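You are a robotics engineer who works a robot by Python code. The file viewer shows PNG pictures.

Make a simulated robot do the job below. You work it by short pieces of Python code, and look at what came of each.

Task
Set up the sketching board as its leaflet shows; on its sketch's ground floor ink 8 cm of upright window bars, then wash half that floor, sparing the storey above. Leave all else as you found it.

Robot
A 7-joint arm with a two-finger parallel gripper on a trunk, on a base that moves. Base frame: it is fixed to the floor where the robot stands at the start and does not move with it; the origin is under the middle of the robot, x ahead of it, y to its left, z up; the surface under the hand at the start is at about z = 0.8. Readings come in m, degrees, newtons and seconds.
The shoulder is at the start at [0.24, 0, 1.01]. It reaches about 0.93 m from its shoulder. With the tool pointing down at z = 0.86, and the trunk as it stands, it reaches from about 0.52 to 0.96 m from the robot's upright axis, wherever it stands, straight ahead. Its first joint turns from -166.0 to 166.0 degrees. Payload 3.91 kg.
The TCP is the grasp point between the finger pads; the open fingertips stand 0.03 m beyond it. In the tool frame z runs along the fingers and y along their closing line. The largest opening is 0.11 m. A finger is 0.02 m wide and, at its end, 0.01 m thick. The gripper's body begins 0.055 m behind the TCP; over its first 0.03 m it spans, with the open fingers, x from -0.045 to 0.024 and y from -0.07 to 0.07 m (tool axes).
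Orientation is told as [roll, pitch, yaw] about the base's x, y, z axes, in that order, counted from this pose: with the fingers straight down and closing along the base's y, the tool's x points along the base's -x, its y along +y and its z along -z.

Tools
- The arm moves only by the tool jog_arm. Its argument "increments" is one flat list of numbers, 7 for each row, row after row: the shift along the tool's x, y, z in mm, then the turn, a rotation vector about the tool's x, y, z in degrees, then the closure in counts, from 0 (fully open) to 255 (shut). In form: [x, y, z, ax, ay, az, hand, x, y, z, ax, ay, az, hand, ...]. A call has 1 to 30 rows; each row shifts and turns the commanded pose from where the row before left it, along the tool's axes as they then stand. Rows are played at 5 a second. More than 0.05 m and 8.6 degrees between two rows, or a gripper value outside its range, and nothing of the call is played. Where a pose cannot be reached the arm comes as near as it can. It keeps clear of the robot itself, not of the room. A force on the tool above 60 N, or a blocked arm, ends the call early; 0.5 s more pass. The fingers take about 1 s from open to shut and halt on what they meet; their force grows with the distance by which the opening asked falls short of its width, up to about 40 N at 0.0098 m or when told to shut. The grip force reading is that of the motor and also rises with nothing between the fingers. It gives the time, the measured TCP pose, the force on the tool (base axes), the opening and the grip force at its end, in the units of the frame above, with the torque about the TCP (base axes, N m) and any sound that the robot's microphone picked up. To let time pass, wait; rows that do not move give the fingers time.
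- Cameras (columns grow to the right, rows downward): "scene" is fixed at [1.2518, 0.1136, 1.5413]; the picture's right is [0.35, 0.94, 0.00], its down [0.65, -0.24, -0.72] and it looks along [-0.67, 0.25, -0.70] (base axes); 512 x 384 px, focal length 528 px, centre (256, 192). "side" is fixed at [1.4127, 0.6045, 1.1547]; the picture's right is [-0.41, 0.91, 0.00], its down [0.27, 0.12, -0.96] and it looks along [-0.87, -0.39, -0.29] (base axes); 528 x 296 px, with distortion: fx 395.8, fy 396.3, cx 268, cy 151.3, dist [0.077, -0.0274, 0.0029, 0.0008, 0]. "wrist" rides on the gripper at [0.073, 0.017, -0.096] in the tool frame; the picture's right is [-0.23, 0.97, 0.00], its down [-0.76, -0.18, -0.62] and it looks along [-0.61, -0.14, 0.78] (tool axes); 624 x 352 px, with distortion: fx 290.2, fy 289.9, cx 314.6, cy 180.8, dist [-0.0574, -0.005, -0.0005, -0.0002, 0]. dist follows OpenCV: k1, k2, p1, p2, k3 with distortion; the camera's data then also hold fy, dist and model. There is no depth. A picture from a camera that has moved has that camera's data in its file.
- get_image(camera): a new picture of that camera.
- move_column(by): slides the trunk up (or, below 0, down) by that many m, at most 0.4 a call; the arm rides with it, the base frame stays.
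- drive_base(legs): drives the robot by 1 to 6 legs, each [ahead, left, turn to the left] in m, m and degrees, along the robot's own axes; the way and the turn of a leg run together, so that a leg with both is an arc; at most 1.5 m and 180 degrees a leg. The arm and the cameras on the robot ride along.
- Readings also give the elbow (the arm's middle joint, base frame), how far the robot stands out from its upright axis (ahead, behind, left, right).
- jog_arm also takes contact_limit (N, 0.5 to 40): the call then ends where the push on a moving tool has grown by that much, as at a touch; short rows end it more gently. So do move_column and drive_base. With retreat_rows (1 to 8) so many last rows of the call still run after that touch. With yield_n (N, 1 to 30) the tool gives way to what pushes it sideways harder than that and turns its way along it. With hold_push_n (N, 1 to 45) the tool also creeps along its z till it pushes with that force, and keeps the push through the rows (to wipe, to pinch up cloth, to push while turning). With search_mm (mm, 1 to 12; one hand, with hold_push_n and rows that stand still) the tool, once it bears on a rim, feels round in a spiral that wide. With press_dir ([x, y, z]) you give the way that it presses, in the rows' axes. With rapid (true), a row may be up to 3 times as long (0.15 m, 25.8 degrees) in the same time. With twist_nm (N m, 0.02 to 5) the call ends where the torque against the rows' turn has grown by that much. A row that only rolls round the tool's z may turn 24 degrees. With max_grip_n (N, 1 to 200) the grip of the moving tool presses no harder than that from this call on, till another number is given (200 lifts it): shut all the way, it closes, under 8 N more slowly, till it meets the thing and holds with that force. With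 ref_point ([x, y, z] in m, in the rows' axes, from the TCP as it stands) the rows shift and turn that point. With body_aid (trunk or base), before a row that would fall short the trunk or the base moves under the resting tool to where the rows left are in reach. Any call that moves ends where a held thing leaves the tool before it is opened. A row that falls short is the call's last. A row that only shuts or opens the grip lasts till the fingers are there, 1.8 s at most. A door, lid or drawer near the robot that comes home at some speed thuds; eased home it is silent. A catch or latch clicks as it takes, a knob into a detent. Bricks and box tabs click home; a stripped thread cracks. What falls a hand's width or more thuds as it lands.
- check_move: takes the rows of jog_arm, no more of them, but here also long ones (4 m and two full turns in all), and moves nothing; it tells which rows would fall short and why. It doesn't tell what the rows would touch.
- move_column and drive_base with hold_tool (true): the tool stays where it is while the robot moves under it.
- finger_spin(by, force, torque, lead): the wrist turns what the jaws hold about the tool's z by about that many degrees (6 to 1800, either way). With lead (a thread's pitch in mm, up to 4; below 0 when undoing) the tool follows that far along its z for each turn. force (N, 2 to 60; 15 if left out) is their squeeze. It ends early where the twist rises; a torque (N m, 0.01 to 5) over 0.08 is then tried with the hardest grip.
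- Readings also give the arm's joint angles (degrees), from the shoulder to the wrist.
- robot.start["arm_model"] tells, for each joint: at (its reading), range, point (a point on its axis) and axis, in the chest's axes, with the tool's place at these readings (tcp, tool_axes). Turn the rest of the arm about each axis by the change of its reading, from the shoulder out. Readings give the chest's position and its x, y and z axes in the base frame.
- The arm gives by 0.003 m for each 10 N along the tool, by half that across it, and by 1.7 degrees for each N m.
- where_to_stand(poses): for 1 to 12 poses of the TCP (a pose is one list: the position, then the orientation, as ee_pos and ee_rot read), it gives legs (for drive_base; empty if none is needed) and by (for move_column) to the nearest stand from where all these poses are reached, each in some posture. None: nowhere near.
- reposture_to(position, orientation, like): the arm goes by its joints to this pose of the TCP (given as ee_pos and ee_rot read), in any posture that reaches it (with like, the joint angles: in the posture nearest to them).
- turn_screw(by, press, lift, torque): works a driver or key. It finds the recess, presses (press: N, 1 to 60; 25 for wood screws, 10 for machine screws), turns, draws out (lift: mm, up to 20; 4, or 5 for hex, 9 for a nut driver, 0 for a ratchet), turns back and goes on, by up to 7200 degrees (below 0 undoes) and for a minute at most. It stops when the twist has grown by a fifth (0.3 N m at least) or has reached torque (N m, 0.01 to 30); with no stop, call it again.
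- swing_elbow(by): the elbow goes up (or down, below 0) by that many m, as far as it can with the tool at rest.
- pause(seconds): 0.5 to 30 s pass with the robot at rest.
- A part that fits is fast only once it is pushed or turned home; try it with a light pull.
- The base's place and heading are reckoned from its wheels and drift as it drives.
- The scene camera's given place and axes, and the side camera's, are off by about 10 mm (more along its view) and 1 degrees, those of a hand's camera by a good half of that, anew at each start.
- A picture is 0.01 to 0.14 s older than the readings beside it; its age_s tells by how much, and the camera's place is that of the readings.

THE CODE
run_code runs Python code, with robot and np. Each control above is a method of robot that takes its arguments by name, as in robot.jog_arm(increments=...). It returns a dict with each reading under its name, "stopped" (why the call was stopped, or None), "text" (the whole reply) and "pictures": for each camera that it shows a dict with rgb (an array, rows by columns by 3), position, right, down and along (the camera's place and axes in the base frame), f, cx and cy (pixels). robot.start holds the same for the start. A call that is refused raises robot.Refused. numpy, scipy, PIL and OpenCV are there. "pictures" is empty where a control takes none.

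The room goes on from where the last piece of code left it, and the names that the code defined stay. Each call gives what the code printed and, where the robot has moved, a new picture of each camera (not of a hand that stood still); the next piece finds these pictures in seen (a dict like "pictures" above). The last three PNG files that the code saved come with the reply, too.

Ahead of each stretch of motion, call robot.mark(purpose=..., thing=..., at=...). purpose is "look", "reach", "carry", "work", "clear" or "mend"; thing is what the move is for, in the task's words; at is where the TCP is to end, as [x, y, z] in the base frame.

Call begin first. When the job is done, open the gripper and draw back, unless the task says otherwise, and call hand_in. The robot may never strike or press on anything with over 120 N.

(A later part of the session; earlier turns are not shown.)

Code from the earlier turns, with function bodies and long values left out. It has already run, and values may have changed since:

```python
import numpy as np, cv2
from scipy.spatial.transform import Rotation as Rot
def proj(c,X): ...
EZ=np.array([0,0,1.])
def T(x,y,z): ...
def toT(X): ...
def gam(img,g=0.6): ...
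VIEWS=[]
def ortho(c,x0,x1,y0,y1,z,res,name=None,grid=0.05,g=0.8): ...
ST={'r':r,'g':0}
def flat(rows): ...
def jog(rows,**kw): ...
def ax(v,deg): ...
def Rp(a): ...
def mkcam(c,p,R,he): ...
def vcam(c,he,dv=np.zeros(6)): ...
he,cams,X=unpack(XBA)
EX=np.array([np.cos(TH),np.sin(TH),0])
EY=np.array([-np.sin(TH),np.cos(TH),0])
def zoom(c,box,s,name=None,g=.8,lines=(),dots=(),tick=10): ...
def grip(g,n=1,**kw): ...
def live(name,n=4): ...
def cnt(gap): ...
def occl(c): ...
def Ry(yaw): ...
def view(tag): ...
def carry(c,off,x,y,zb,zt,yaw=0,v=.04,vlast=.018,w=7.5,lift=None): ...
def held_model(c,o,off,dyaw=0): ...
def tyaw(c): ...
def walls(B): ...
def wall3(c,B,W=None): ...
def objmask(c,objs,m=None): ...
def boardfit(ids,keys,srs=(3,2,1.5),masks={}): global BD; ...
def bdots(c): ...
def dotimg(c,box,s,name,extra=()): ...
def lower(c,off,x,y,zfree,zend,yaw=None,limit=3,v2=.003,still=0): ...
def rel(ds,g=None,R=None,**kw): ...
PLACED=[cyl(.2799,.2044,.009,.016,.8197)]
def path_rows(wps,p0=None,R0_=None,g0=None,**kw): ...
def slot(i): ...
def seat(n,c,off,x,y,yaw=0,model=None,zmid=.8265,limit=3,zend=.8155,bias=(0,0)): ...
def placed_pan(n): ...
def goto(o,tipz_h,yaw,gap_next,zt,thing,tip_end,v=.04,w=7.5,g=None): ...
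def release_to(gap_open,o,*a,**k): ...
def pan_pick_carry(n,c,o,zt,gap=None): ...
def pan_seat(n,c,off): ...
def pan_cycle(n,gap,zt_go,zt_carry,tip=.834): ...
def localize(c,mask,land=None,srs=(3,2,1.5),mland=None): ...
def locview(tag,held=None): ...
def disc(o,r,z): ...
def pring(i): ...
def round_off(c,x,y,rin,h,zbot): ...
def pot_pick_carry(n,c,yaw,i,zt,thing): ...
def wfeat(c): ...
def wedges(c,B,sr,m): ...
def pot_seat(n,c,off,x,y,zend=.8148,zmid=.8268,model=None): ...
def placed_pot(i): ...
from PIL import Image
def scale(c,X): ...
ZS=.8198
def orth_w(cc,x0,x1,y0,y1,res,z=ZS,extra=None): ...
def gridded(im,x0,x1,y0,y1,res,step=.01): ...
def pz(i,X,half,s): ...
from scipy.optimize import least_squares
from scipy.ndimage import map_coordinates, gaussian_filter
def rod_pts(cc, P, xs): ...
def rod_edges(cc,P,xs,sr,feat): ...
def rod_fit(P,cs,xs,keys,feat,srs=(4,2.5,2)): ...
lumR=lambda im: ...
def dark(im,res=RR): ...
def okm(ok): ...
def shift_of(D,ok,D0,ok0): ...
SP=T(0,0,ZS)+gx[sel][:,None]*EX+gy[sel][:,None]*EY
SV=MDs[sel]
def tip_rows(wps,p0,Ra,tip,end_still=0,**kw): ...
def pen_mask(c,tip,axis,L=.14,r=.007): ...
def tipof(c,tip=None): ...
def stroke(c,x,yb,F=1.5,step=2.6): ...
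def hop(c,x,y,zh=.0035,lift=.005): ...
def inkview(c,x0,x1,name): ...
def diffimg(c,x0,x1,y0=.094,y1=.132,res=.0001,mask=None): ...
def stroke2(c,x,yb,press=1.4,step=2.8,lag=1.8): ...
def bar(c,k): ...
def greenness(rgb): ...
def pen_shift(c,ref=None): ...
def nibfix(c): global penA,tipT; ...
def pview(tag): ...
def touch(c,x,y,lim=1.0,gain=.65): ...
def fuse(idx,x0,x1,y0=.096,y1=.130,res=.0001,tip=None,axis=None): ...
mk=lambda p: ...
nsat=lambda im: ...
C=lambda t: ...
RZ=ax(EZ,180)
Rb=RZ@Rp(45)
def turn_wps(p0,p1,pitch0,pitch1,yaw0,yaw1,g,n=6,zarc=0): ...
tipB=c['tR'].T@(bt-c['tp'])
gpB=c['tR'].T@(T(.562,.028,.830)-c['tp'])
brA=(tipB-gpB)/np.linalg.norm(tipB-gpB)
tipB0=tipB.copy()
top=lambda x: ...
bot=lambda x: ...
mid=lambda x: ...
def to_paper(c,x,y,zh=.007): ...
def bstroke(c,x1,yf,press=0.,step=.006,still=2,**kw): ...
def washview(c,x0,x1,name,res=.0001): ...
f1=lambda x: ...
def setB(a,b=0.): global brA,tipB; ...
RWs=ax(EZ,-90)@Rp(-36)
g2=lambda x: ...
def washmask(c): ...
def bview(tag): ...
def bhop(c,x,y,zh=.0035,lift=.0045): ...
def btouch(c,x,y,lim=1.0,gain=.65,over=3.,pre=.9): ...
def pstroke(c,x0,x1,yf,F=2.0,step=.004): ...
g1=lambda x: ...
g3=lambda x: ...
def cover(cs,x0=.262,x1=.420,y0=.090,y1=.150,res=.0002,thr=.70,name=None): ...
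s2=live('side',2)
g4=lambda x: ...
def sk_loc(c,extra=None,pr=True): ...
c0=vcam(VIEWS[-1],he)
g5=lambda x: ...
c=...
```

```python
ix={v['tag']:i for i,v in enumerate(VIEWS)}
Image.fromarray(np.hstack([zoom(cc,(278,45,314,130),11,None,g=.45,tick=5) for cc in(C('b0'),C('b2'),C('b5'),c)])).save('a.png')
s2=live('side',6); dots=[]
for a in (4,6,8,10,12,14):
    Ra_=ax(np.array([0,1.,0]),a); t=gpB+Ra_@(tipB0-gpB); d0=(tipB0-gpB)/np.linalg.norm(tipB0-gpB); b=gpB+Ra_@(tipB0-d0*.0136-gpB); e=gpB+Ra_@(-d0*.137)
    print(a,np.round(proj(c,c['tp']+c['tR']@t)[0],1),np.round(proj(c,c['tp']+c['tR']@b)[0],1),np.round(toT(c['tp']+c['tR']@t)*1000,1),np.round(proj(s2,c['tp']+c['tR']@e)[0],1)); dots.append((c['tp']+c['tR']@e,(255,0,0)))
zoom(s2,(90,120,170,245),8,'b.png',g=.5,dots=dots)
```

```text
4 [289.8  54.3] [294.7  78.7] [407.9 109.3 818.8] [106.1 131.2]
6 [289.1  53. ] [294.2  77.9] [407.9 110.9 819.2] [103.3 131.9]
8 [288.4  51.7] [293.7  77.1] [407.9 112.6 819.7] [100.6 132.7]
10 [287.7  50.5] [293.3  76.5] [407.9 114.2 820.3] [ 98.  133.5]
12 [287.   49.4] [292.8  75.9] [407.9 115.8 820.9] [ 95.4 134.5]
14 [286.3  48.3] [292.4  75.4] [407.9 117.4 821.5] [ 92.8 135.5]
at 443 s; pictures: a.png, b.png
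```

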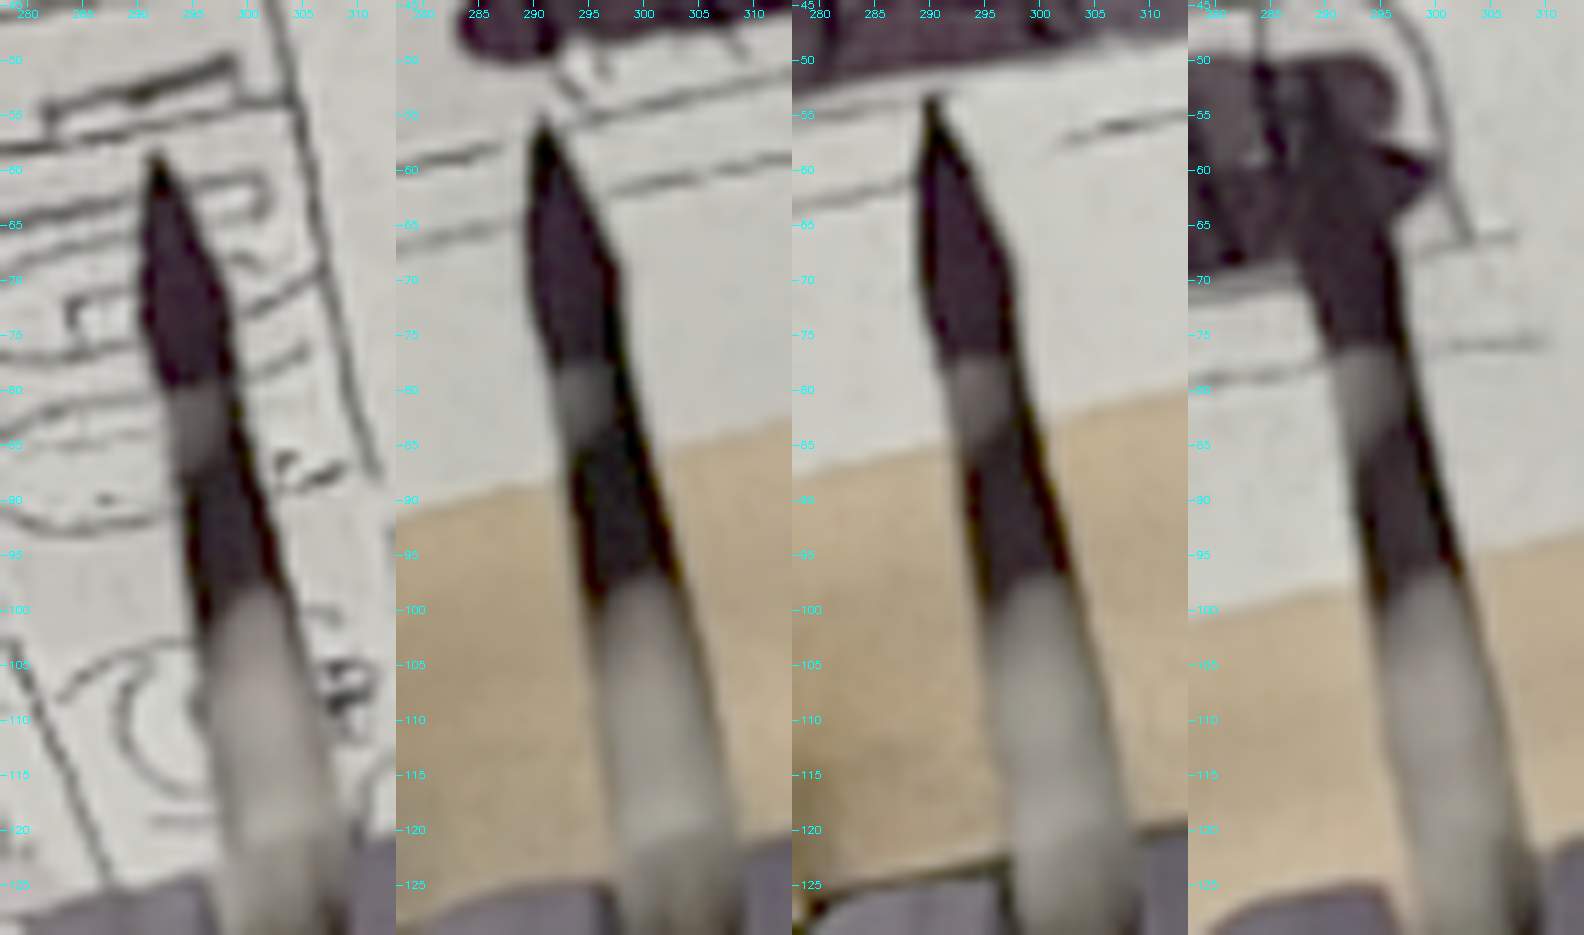

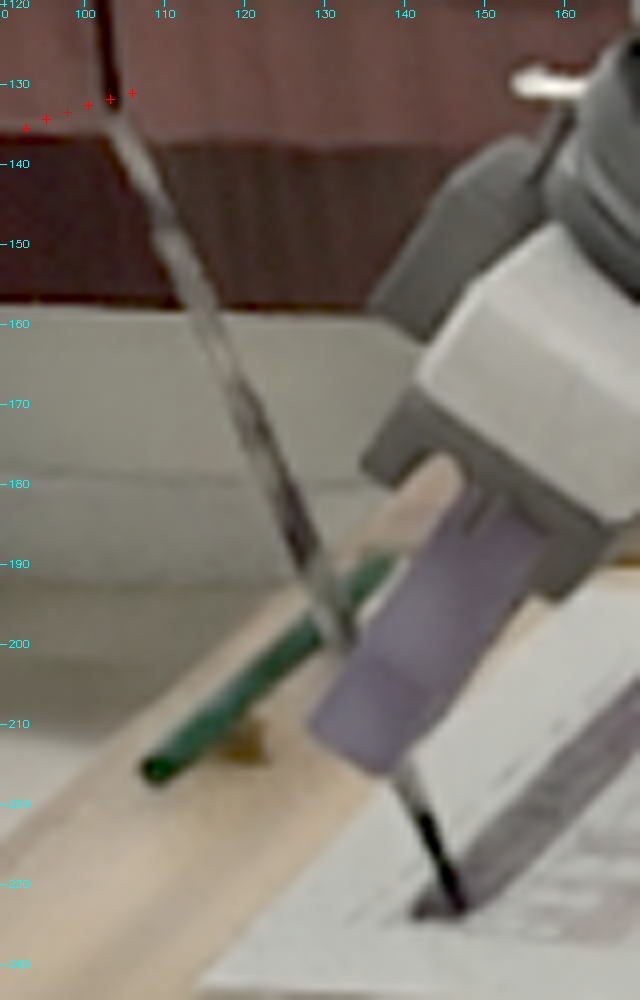

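```python
aB=6.8; setB(aB,.2)
RH=Rb@ax(np.array([0,1.,0]),-aB); gB=T(.562,.02755,.8300)
G0=c['tp']+c['tR']@gpB
robot.mark(purpose='carry',thing='brush',at=list(gB-RH@gpB))
W=[(G0+.022*EZ,c['tR'],255,.010),(gB+.040*EZ-.004*EX,RH,255,.03),(gB+.017*EZ,RH,255,.009)]
rows,P=tip_rows(W,c['tp'],c['tR'],gpB,rad=.012,w=7.5); print(len(rows),robot.check_move(increments=flat(rows))['text'][:200])
for p,R in P[::2]: print('tip',np.round(toT(p+R@tipB)*1000),'end',np.round(toT(p+R@(gpB-brA*.137))*1000),'cam',np.round(toT(p+R@np.array([.082,.019,-.107]))*1000))
tz=min(toT(p+R@tipB)[2] for p,R in P[3:])
if tz>.840:
    r=jog(rows); c=view('brh')
    Image.fromarray(gam(c['rgb'],.8)).resize((1560,880),Image.LANCZOS).save('a.png'); zoom(c,(265,35,325,95),14,'b.png',g=.5,tick=5,dots=[(c['tp']+c['tR']@tipB,(255,0,0))])
    s2=live('side',6); zoom(s2,(0,190,120,296),9,'c.png',g=.6,dots=[(c['tp']+c['tR']@(gpB-brA*s),(255,0,0)) for s in(.137,.083,.023)])
```

```text
21 every row is in reach
tip [408. 112. 825.] end [ 411.   58. 1003.] cam [428. 242. 931.]
tip [414. 110. 840.] end [ 411.   54. 1017.] cam [435. 238. 949.]
tip [441. 107. 842.] end [ 404.   31. 1008.] cam [468. 215. 970.]
tip [471. 101. 844.] end [398.  13. 992.] cam [496. 186. 989.]
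tip [499.  92. 848.] end [393.   3. 972.] cam [ 517.  153. 1005.]
tip [527.  81. 853.] end [391.  -2. 949.] cam [ 532.  119. 1018.]
tip [553.  68. 858.] end [393.   0. 925.] cam [ 541.   84. 1027.]
tip [577.  52. 864.] end [400.   8. 900.] cam [ 544.   50. 1030.]
tip [599.  35. 869.] end [413.  20. 877.] cam [ 542.   20. 1028.]
tip [609.  28. 860.] end [423.  26. 858.] cam [ 543.    9. 1015.]
tip [611.  28. 848.] end [425.  26. 846.] cam [ 545.    9. 1002.]
t 448.0 T [546.4  28.1 868.7] z [ 0.623 -0.003 -0.783] x [ 0.783 -0.001  0.623] F [0.2, -0.6, 0.0] gap 0.0061 gf 36.2 q [  76  104 -117  140 -116   97  159] el [ 0.69 -0.13  1.21]  
    joints allow a turn about the tool's z of: [20.0, -340.0]
at 448 s; pictures: scene, wrist, side, a.png, b.png, c.png
```

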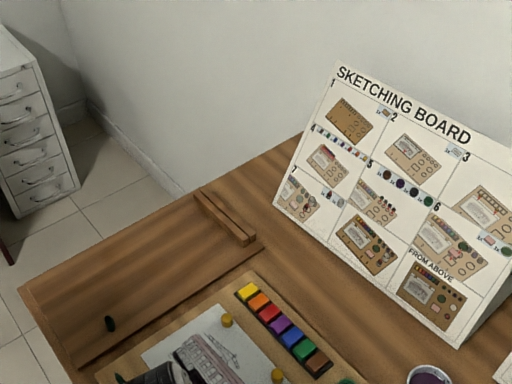

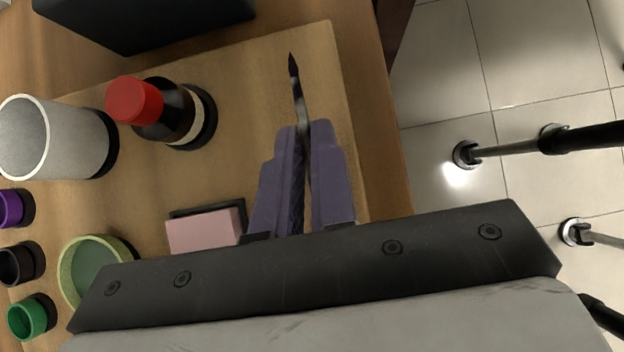

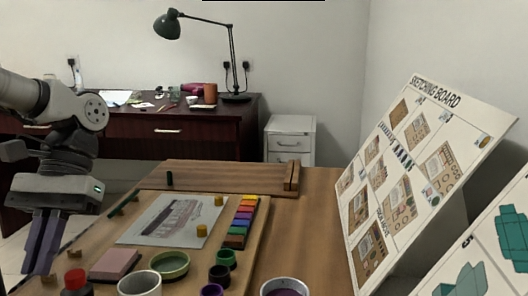

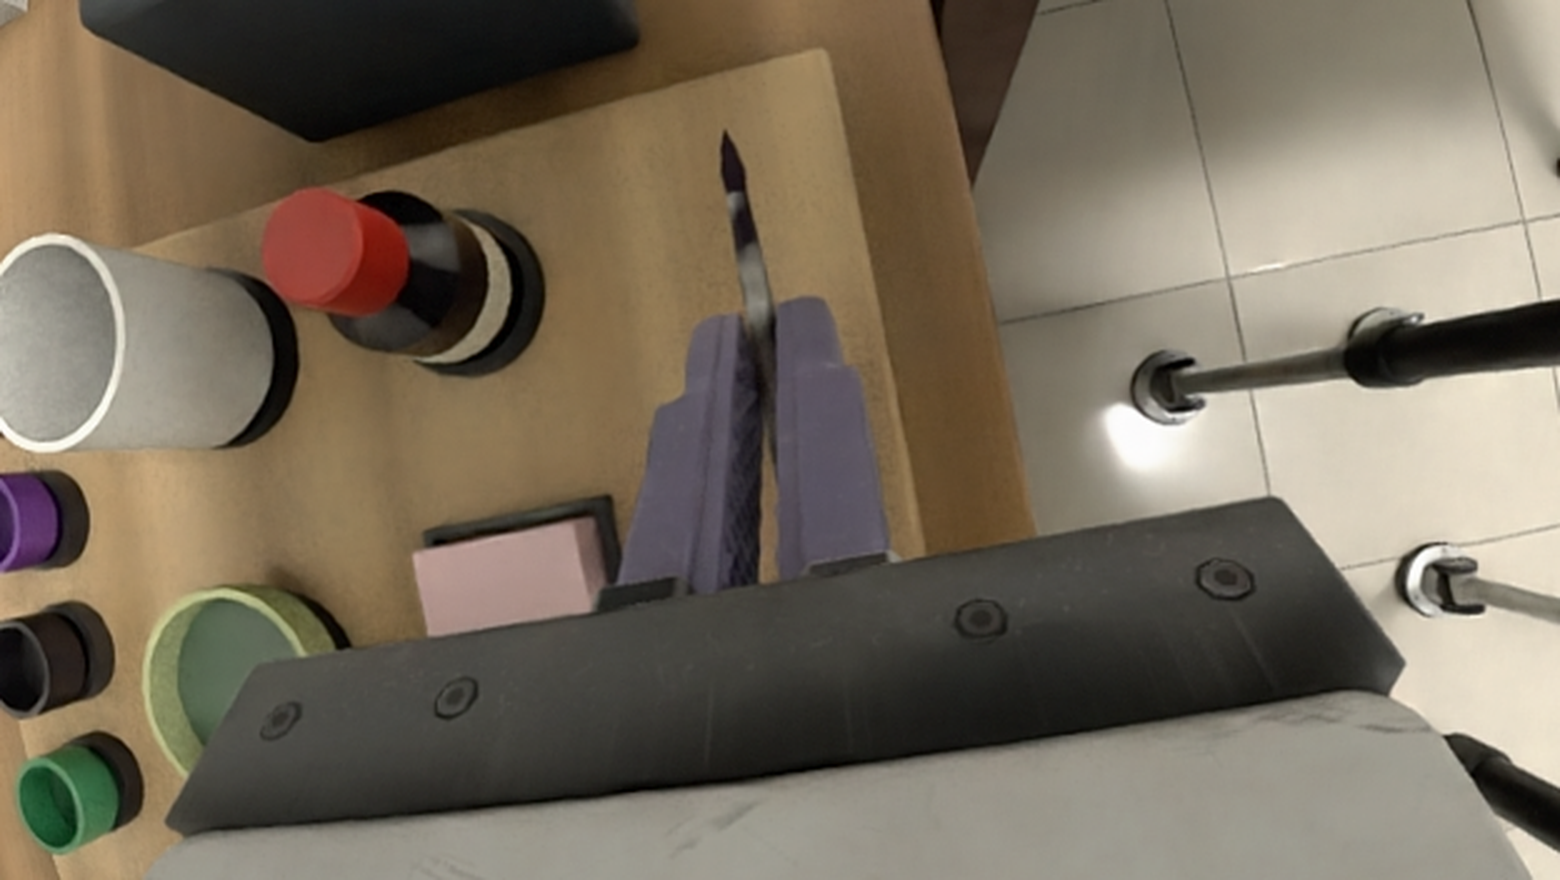

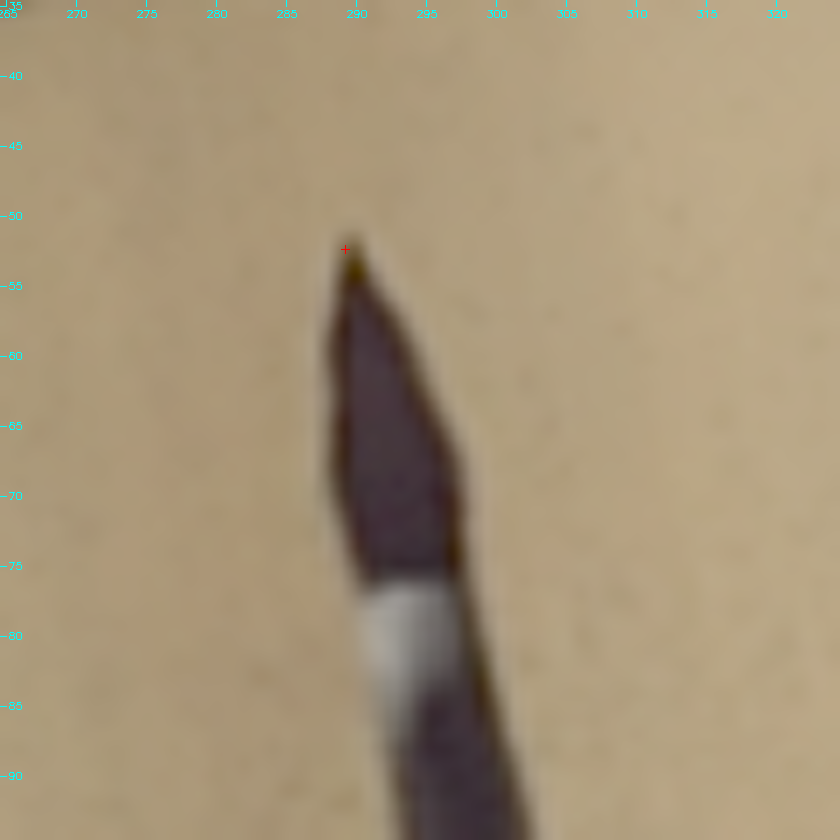

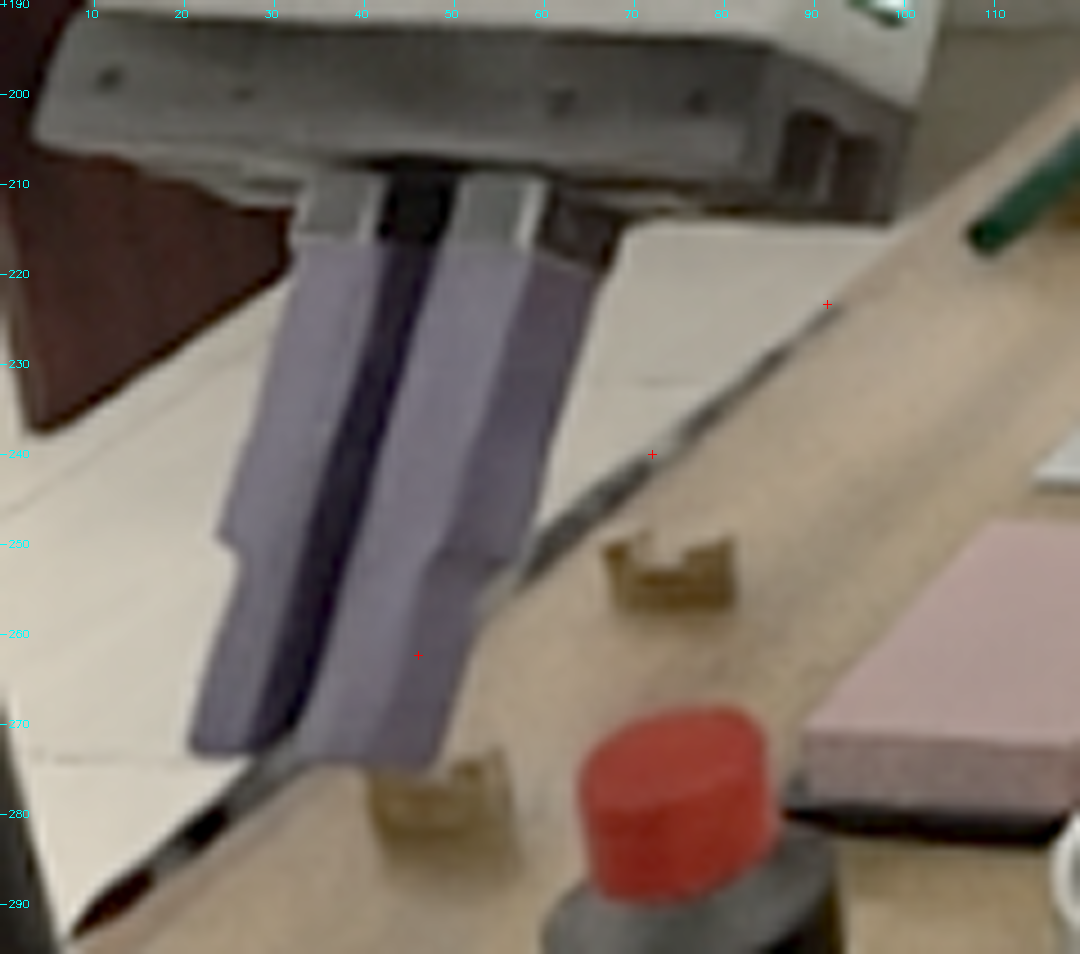

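```python
aB=7.8; setB(aB,.55); RH=Rb@ax(np.array([0,1.,0]),-aB)
G0=toT(c['tp']+c['tR']@gpB); print(np.round(G0*1000,1),np.round(np.array([EX,EY,EZ])@c['tR']@brA,4))
gB=T(.562,.0278,.8300)
W=[(gB+.010*EZ,RH,255,.005),(gB+.004*EZ,RH,255,.003),(gB-.002*EZ,RH,255,.001)]
rows,P=tip_rows(W,c['tp'],c['tR'],gpB,rad=.001,ease=False); r=jog(rows,contact_limit=1.0)
c=view('brs'); print(np.round(toT(c['tp']+c['tR']@gpB)*1000,1),np.round(tipof(c,tipB)*1000,1))
s2=live('side',6); Image.fromarray(np.hstack([zoom(s2,(0,215,110,296),8,None,g=.6),])).save('a.png'); zoom(c,(260,30,370,220),5,'b.png',g=.6)
```

```text
[560.8  27.9 847.3] [0.9994 0.0018 0.0347]
t 450.4 T [549.1  27.6 850.9] z [ 0.605 -0.003 -0.797] x [0.797 0.    0.605] F [-0.6, 1.1, -0.7] gap 0.0061 gf 36.4 q [  76  103 -119  139 -118   96  158] el [ 0.69 -0.13  1.19] STOP stopped in row 10: the force on the tool changed by as much as was asked; the commanded pose now lies on the row's line, as far along as the tool got
    joints allow a turn about the tool's z of: [20.0, -340.0] | stopped in row 10: the force on the tool changed by as much as was asked; the commanded pose now lies on the row's line, as far along as the tool got
[563.   27.4 829.5] [612.4  27.5 830.1]
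at 450 s; pictures: scene, wrist, side, a.png, b.png
```

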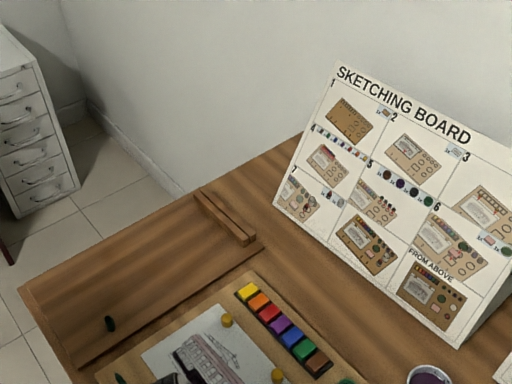

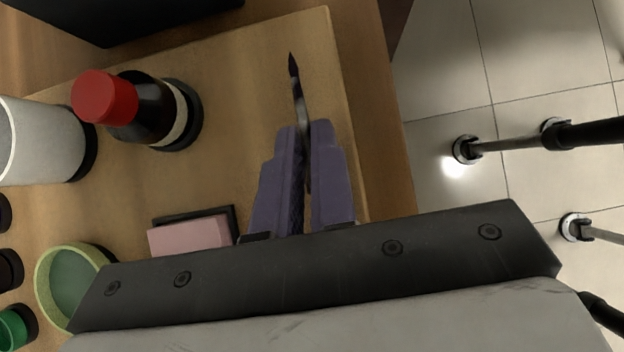

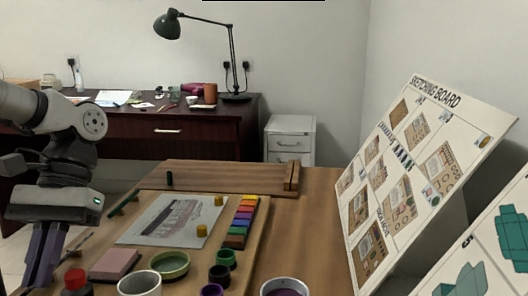

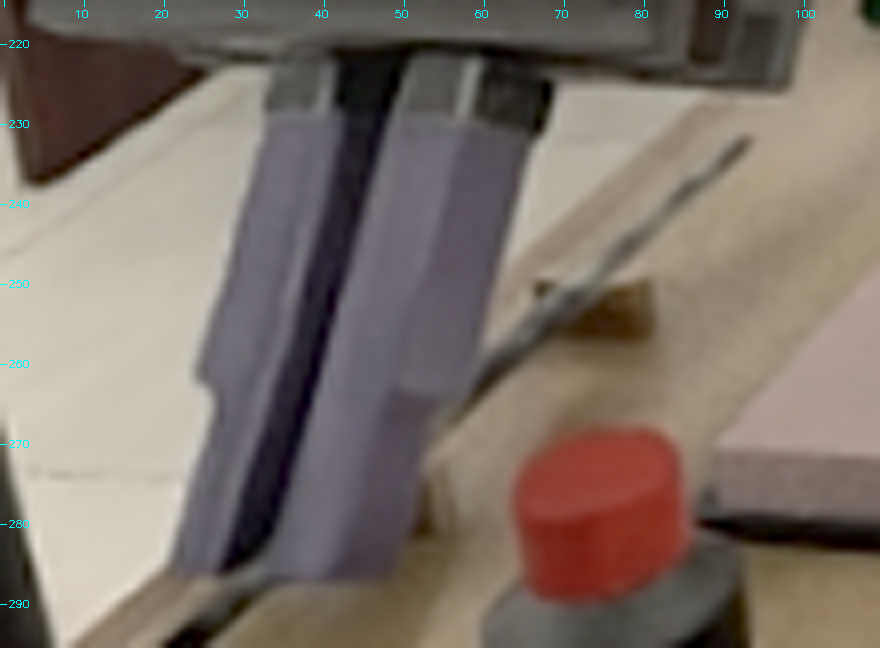

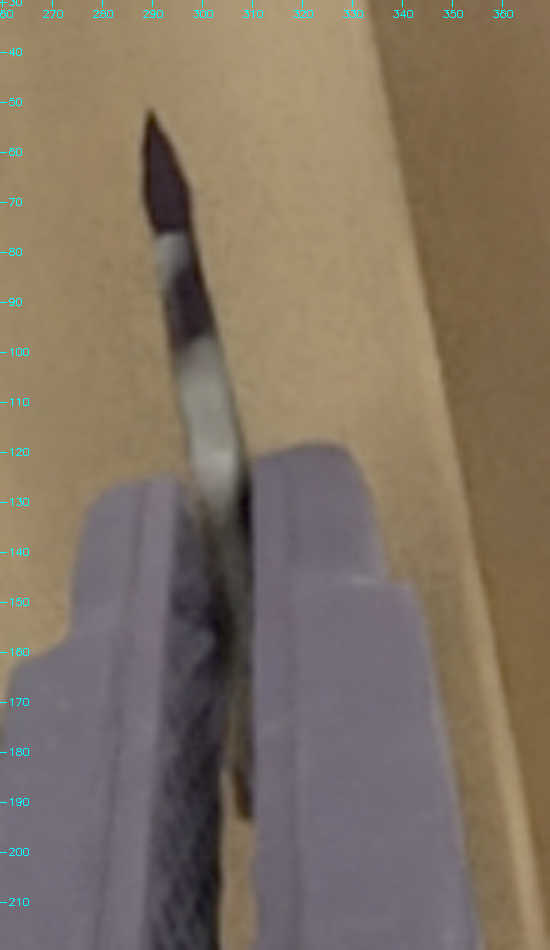

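```python
pf=T(.490,.050,1.005); Rf=RZ@Rp(0)
robot.mark(purpose='clear',thing='brush',at=list(pf)); grip(cnt(.024))
c=view('brrel'); a0=zoom(c,(260,30,370,220),4,None,g=.6)
rows,ps=path_rows([(c['tp']+.04*EZ,c['tR'],ST['g'],.016),(pf,Rf,0,.035)],c['tp'],c['tR'],rad=.015); ST['aim']=ps[-1]; r=jog(rows)
c=view('final'); c=sk_loc(c,washmask(c)); c['held']=False; cams[len(VIEWS)-1]=c
Image.fromarray(gam(c['rgb'],.8)).resize((1560,880),Image.LANCZOS).save('a.png')
s2=live('side',6); zoom(s2,(0,160,330,296),5,'b.png',g=.75,tick=50)
s=live('scene',6); Image.fromarray(s['rgb']).resize((1280,960),Image.LANCZOS).save('c.png')
```

```text
t 451.2 T [548.9  26.9 850.8] z [ 0.605 -0.003 -0.797] x [0.797 0.    0.605] F [-0.5, 0.4, 0.2] gap 0.0241 gf 0.1 q [  76  103 -119  139 -118   96  158] el [ 0.69 -0.13  1.19]  
    mean force: [-0.14, 0.42, 0.02] | joints allow a turn about the tool's z of: [20.0, -340.0]
t 453.6 T [ 490.9   49.5 1006.3] z [-0.002  0.002 -1.   ] x [ 1.     0.002 -0.002] F [0.2, -0.5, 0.1] gap 0.1096 gf 0.1 q [ 94 103 -81 134 -74  87 133] el [ 0.71 -0.24  1.22]  
    joints allow a turn about the tool's z of: [40.0, -310.0]
  sk 16146 [-0.96  1.07  0.04  0.07 -0.3   0.27] ncc 0.32
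at 454 s; pictures: scene, wrist, side, a.png, b.png, c.png
```

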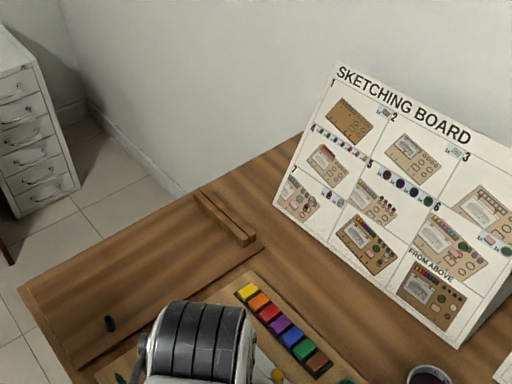

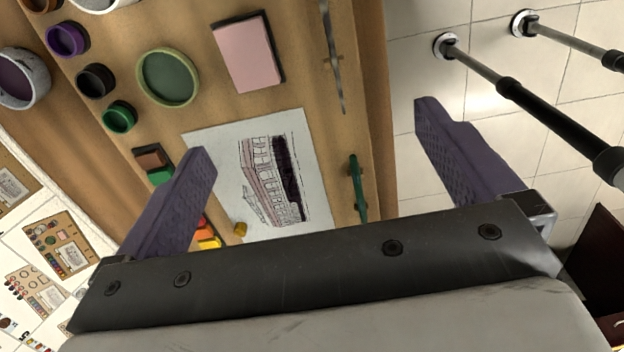

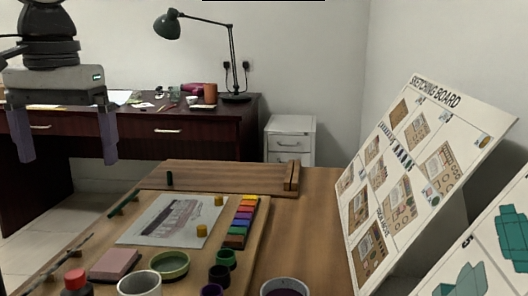

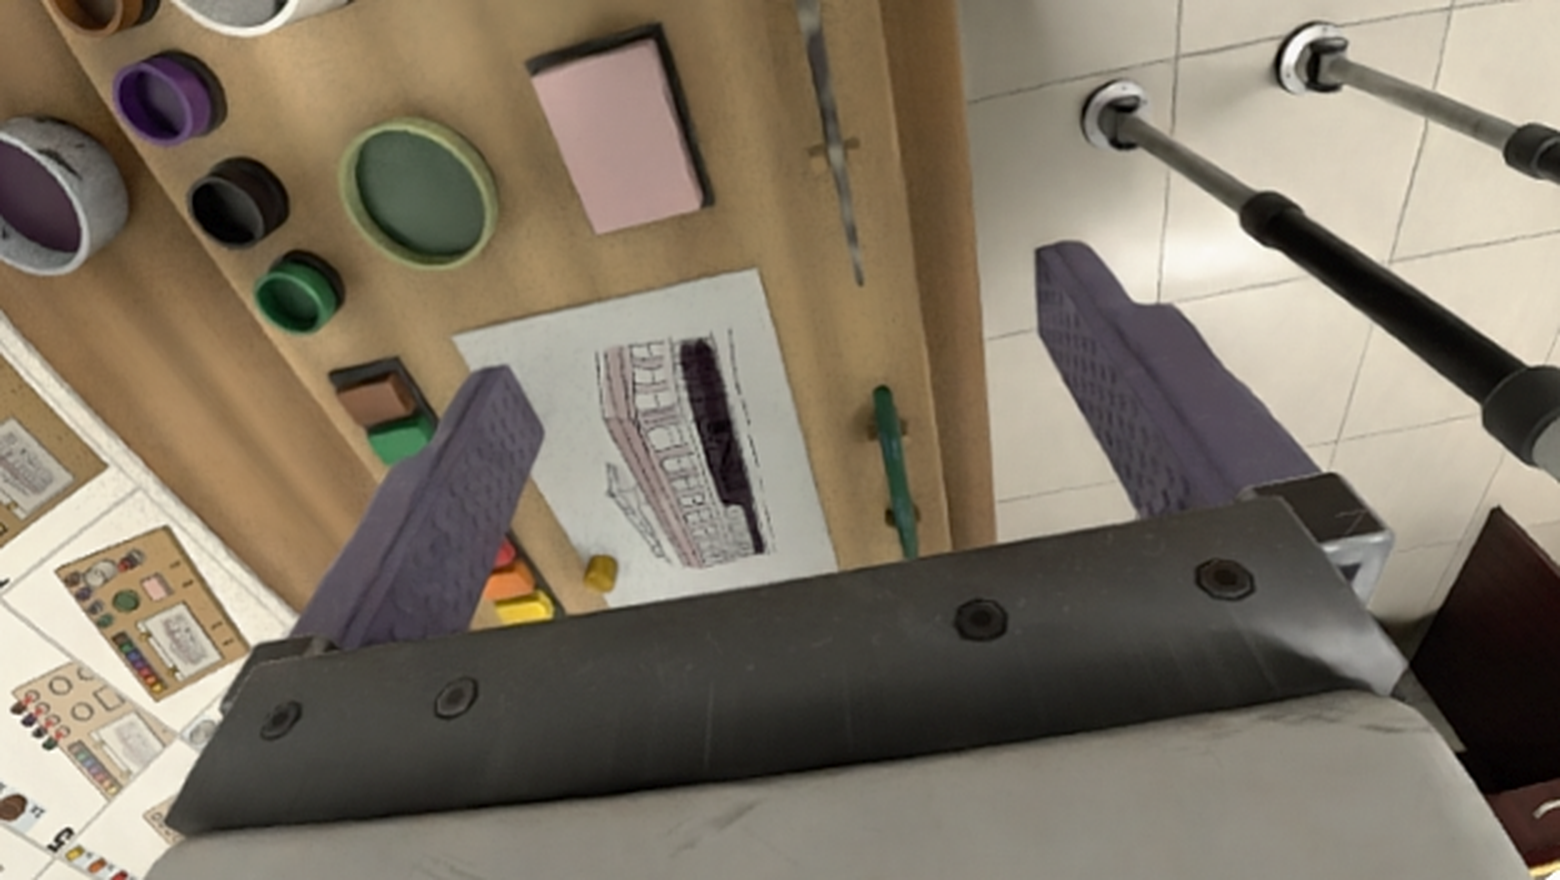

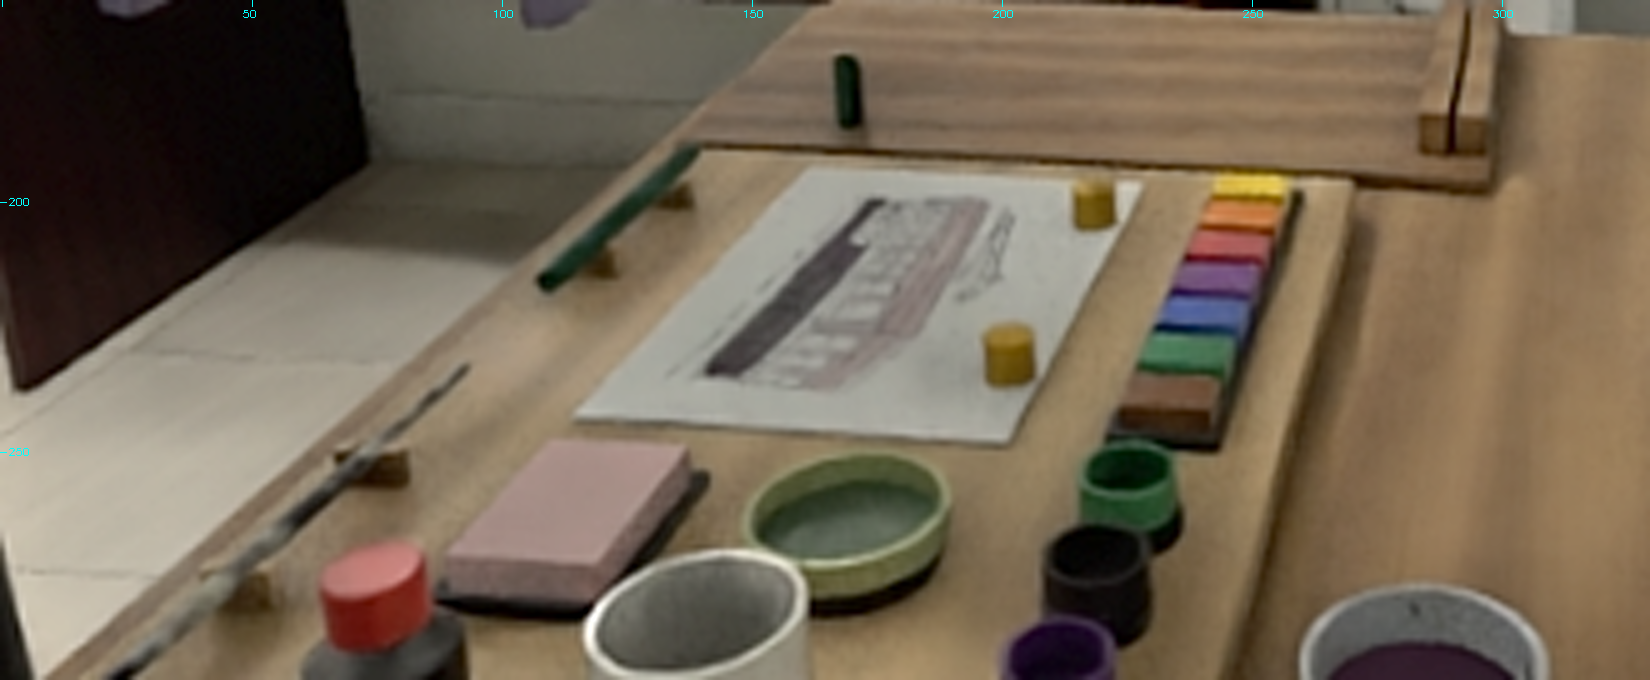

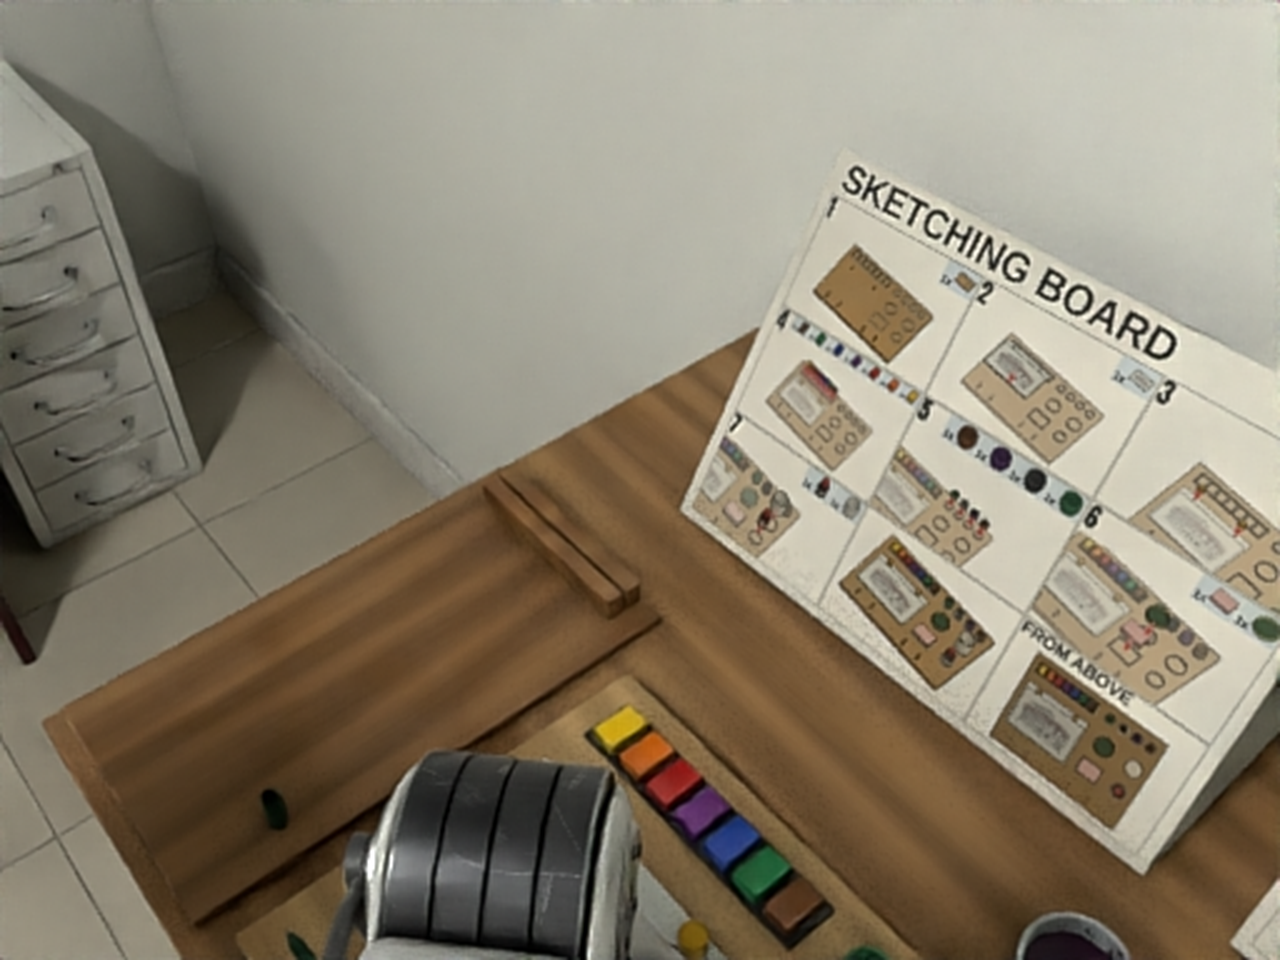

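```python
c0=vcam(VIEWS[-1],he); c1=localize(c0,objmask(c0,list(PLACED))); c1['held']=False
I,X,Y,M=cover([c1],thr=.55,name='a.png',y1=.165)
ortho(c1,.23,.45,.06,.22,ZS,.00016,'b.png',grid=None)
```

```text
loc 0 [72, 9, 0] [ 0.06  0.3  -0.07  0.02 -0.01  0.06] med 0.17
washed share 0.655 area 2169 unseen 0.011 below line mm2 0.1 above 0.0
at 454 s; pictures: a.png, b.png
```

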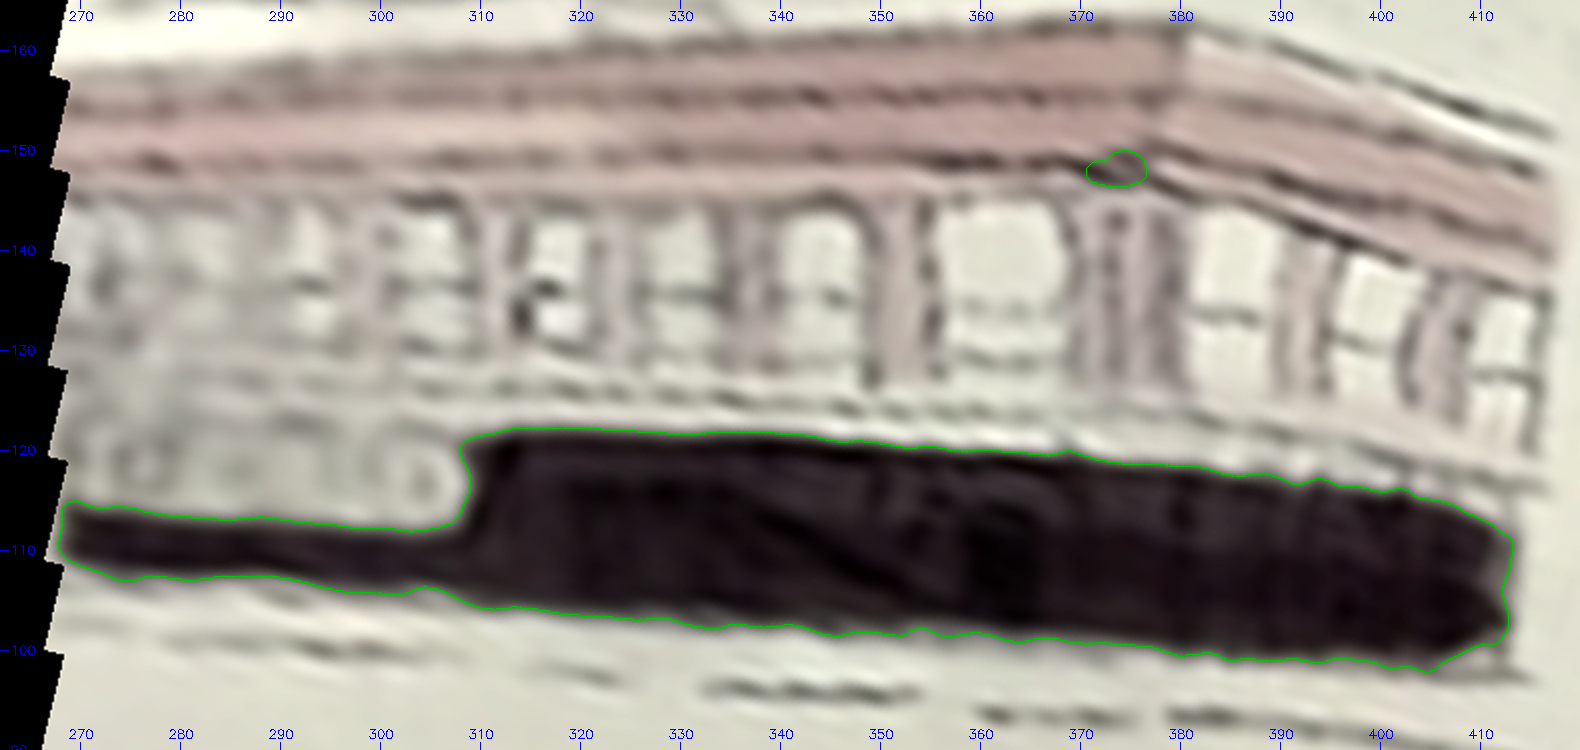

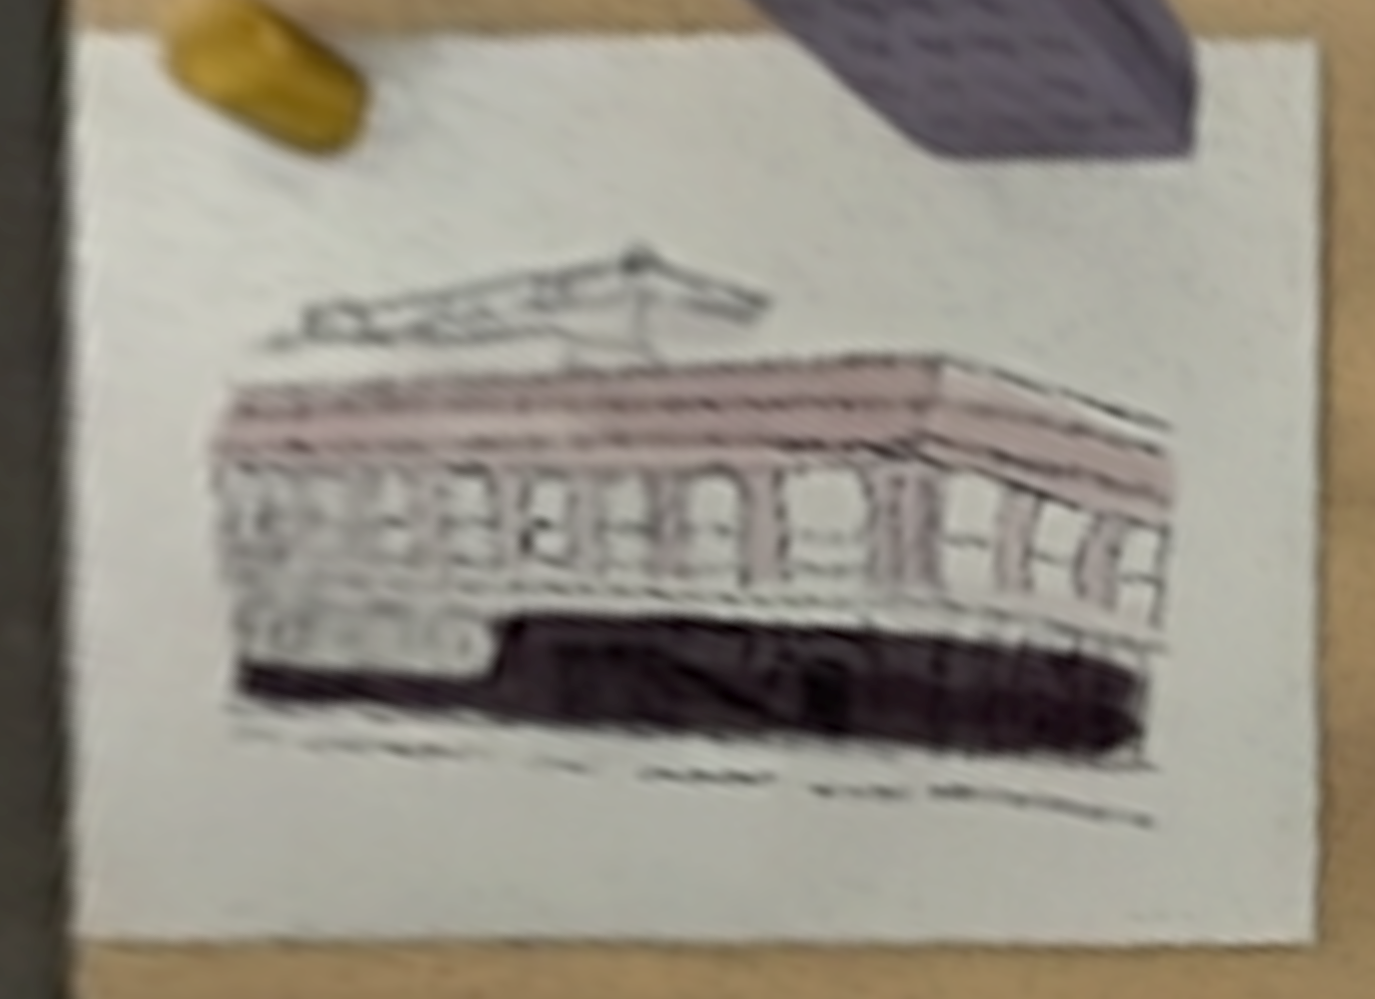

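Request:
hand_in()

```text
Handed in.
```

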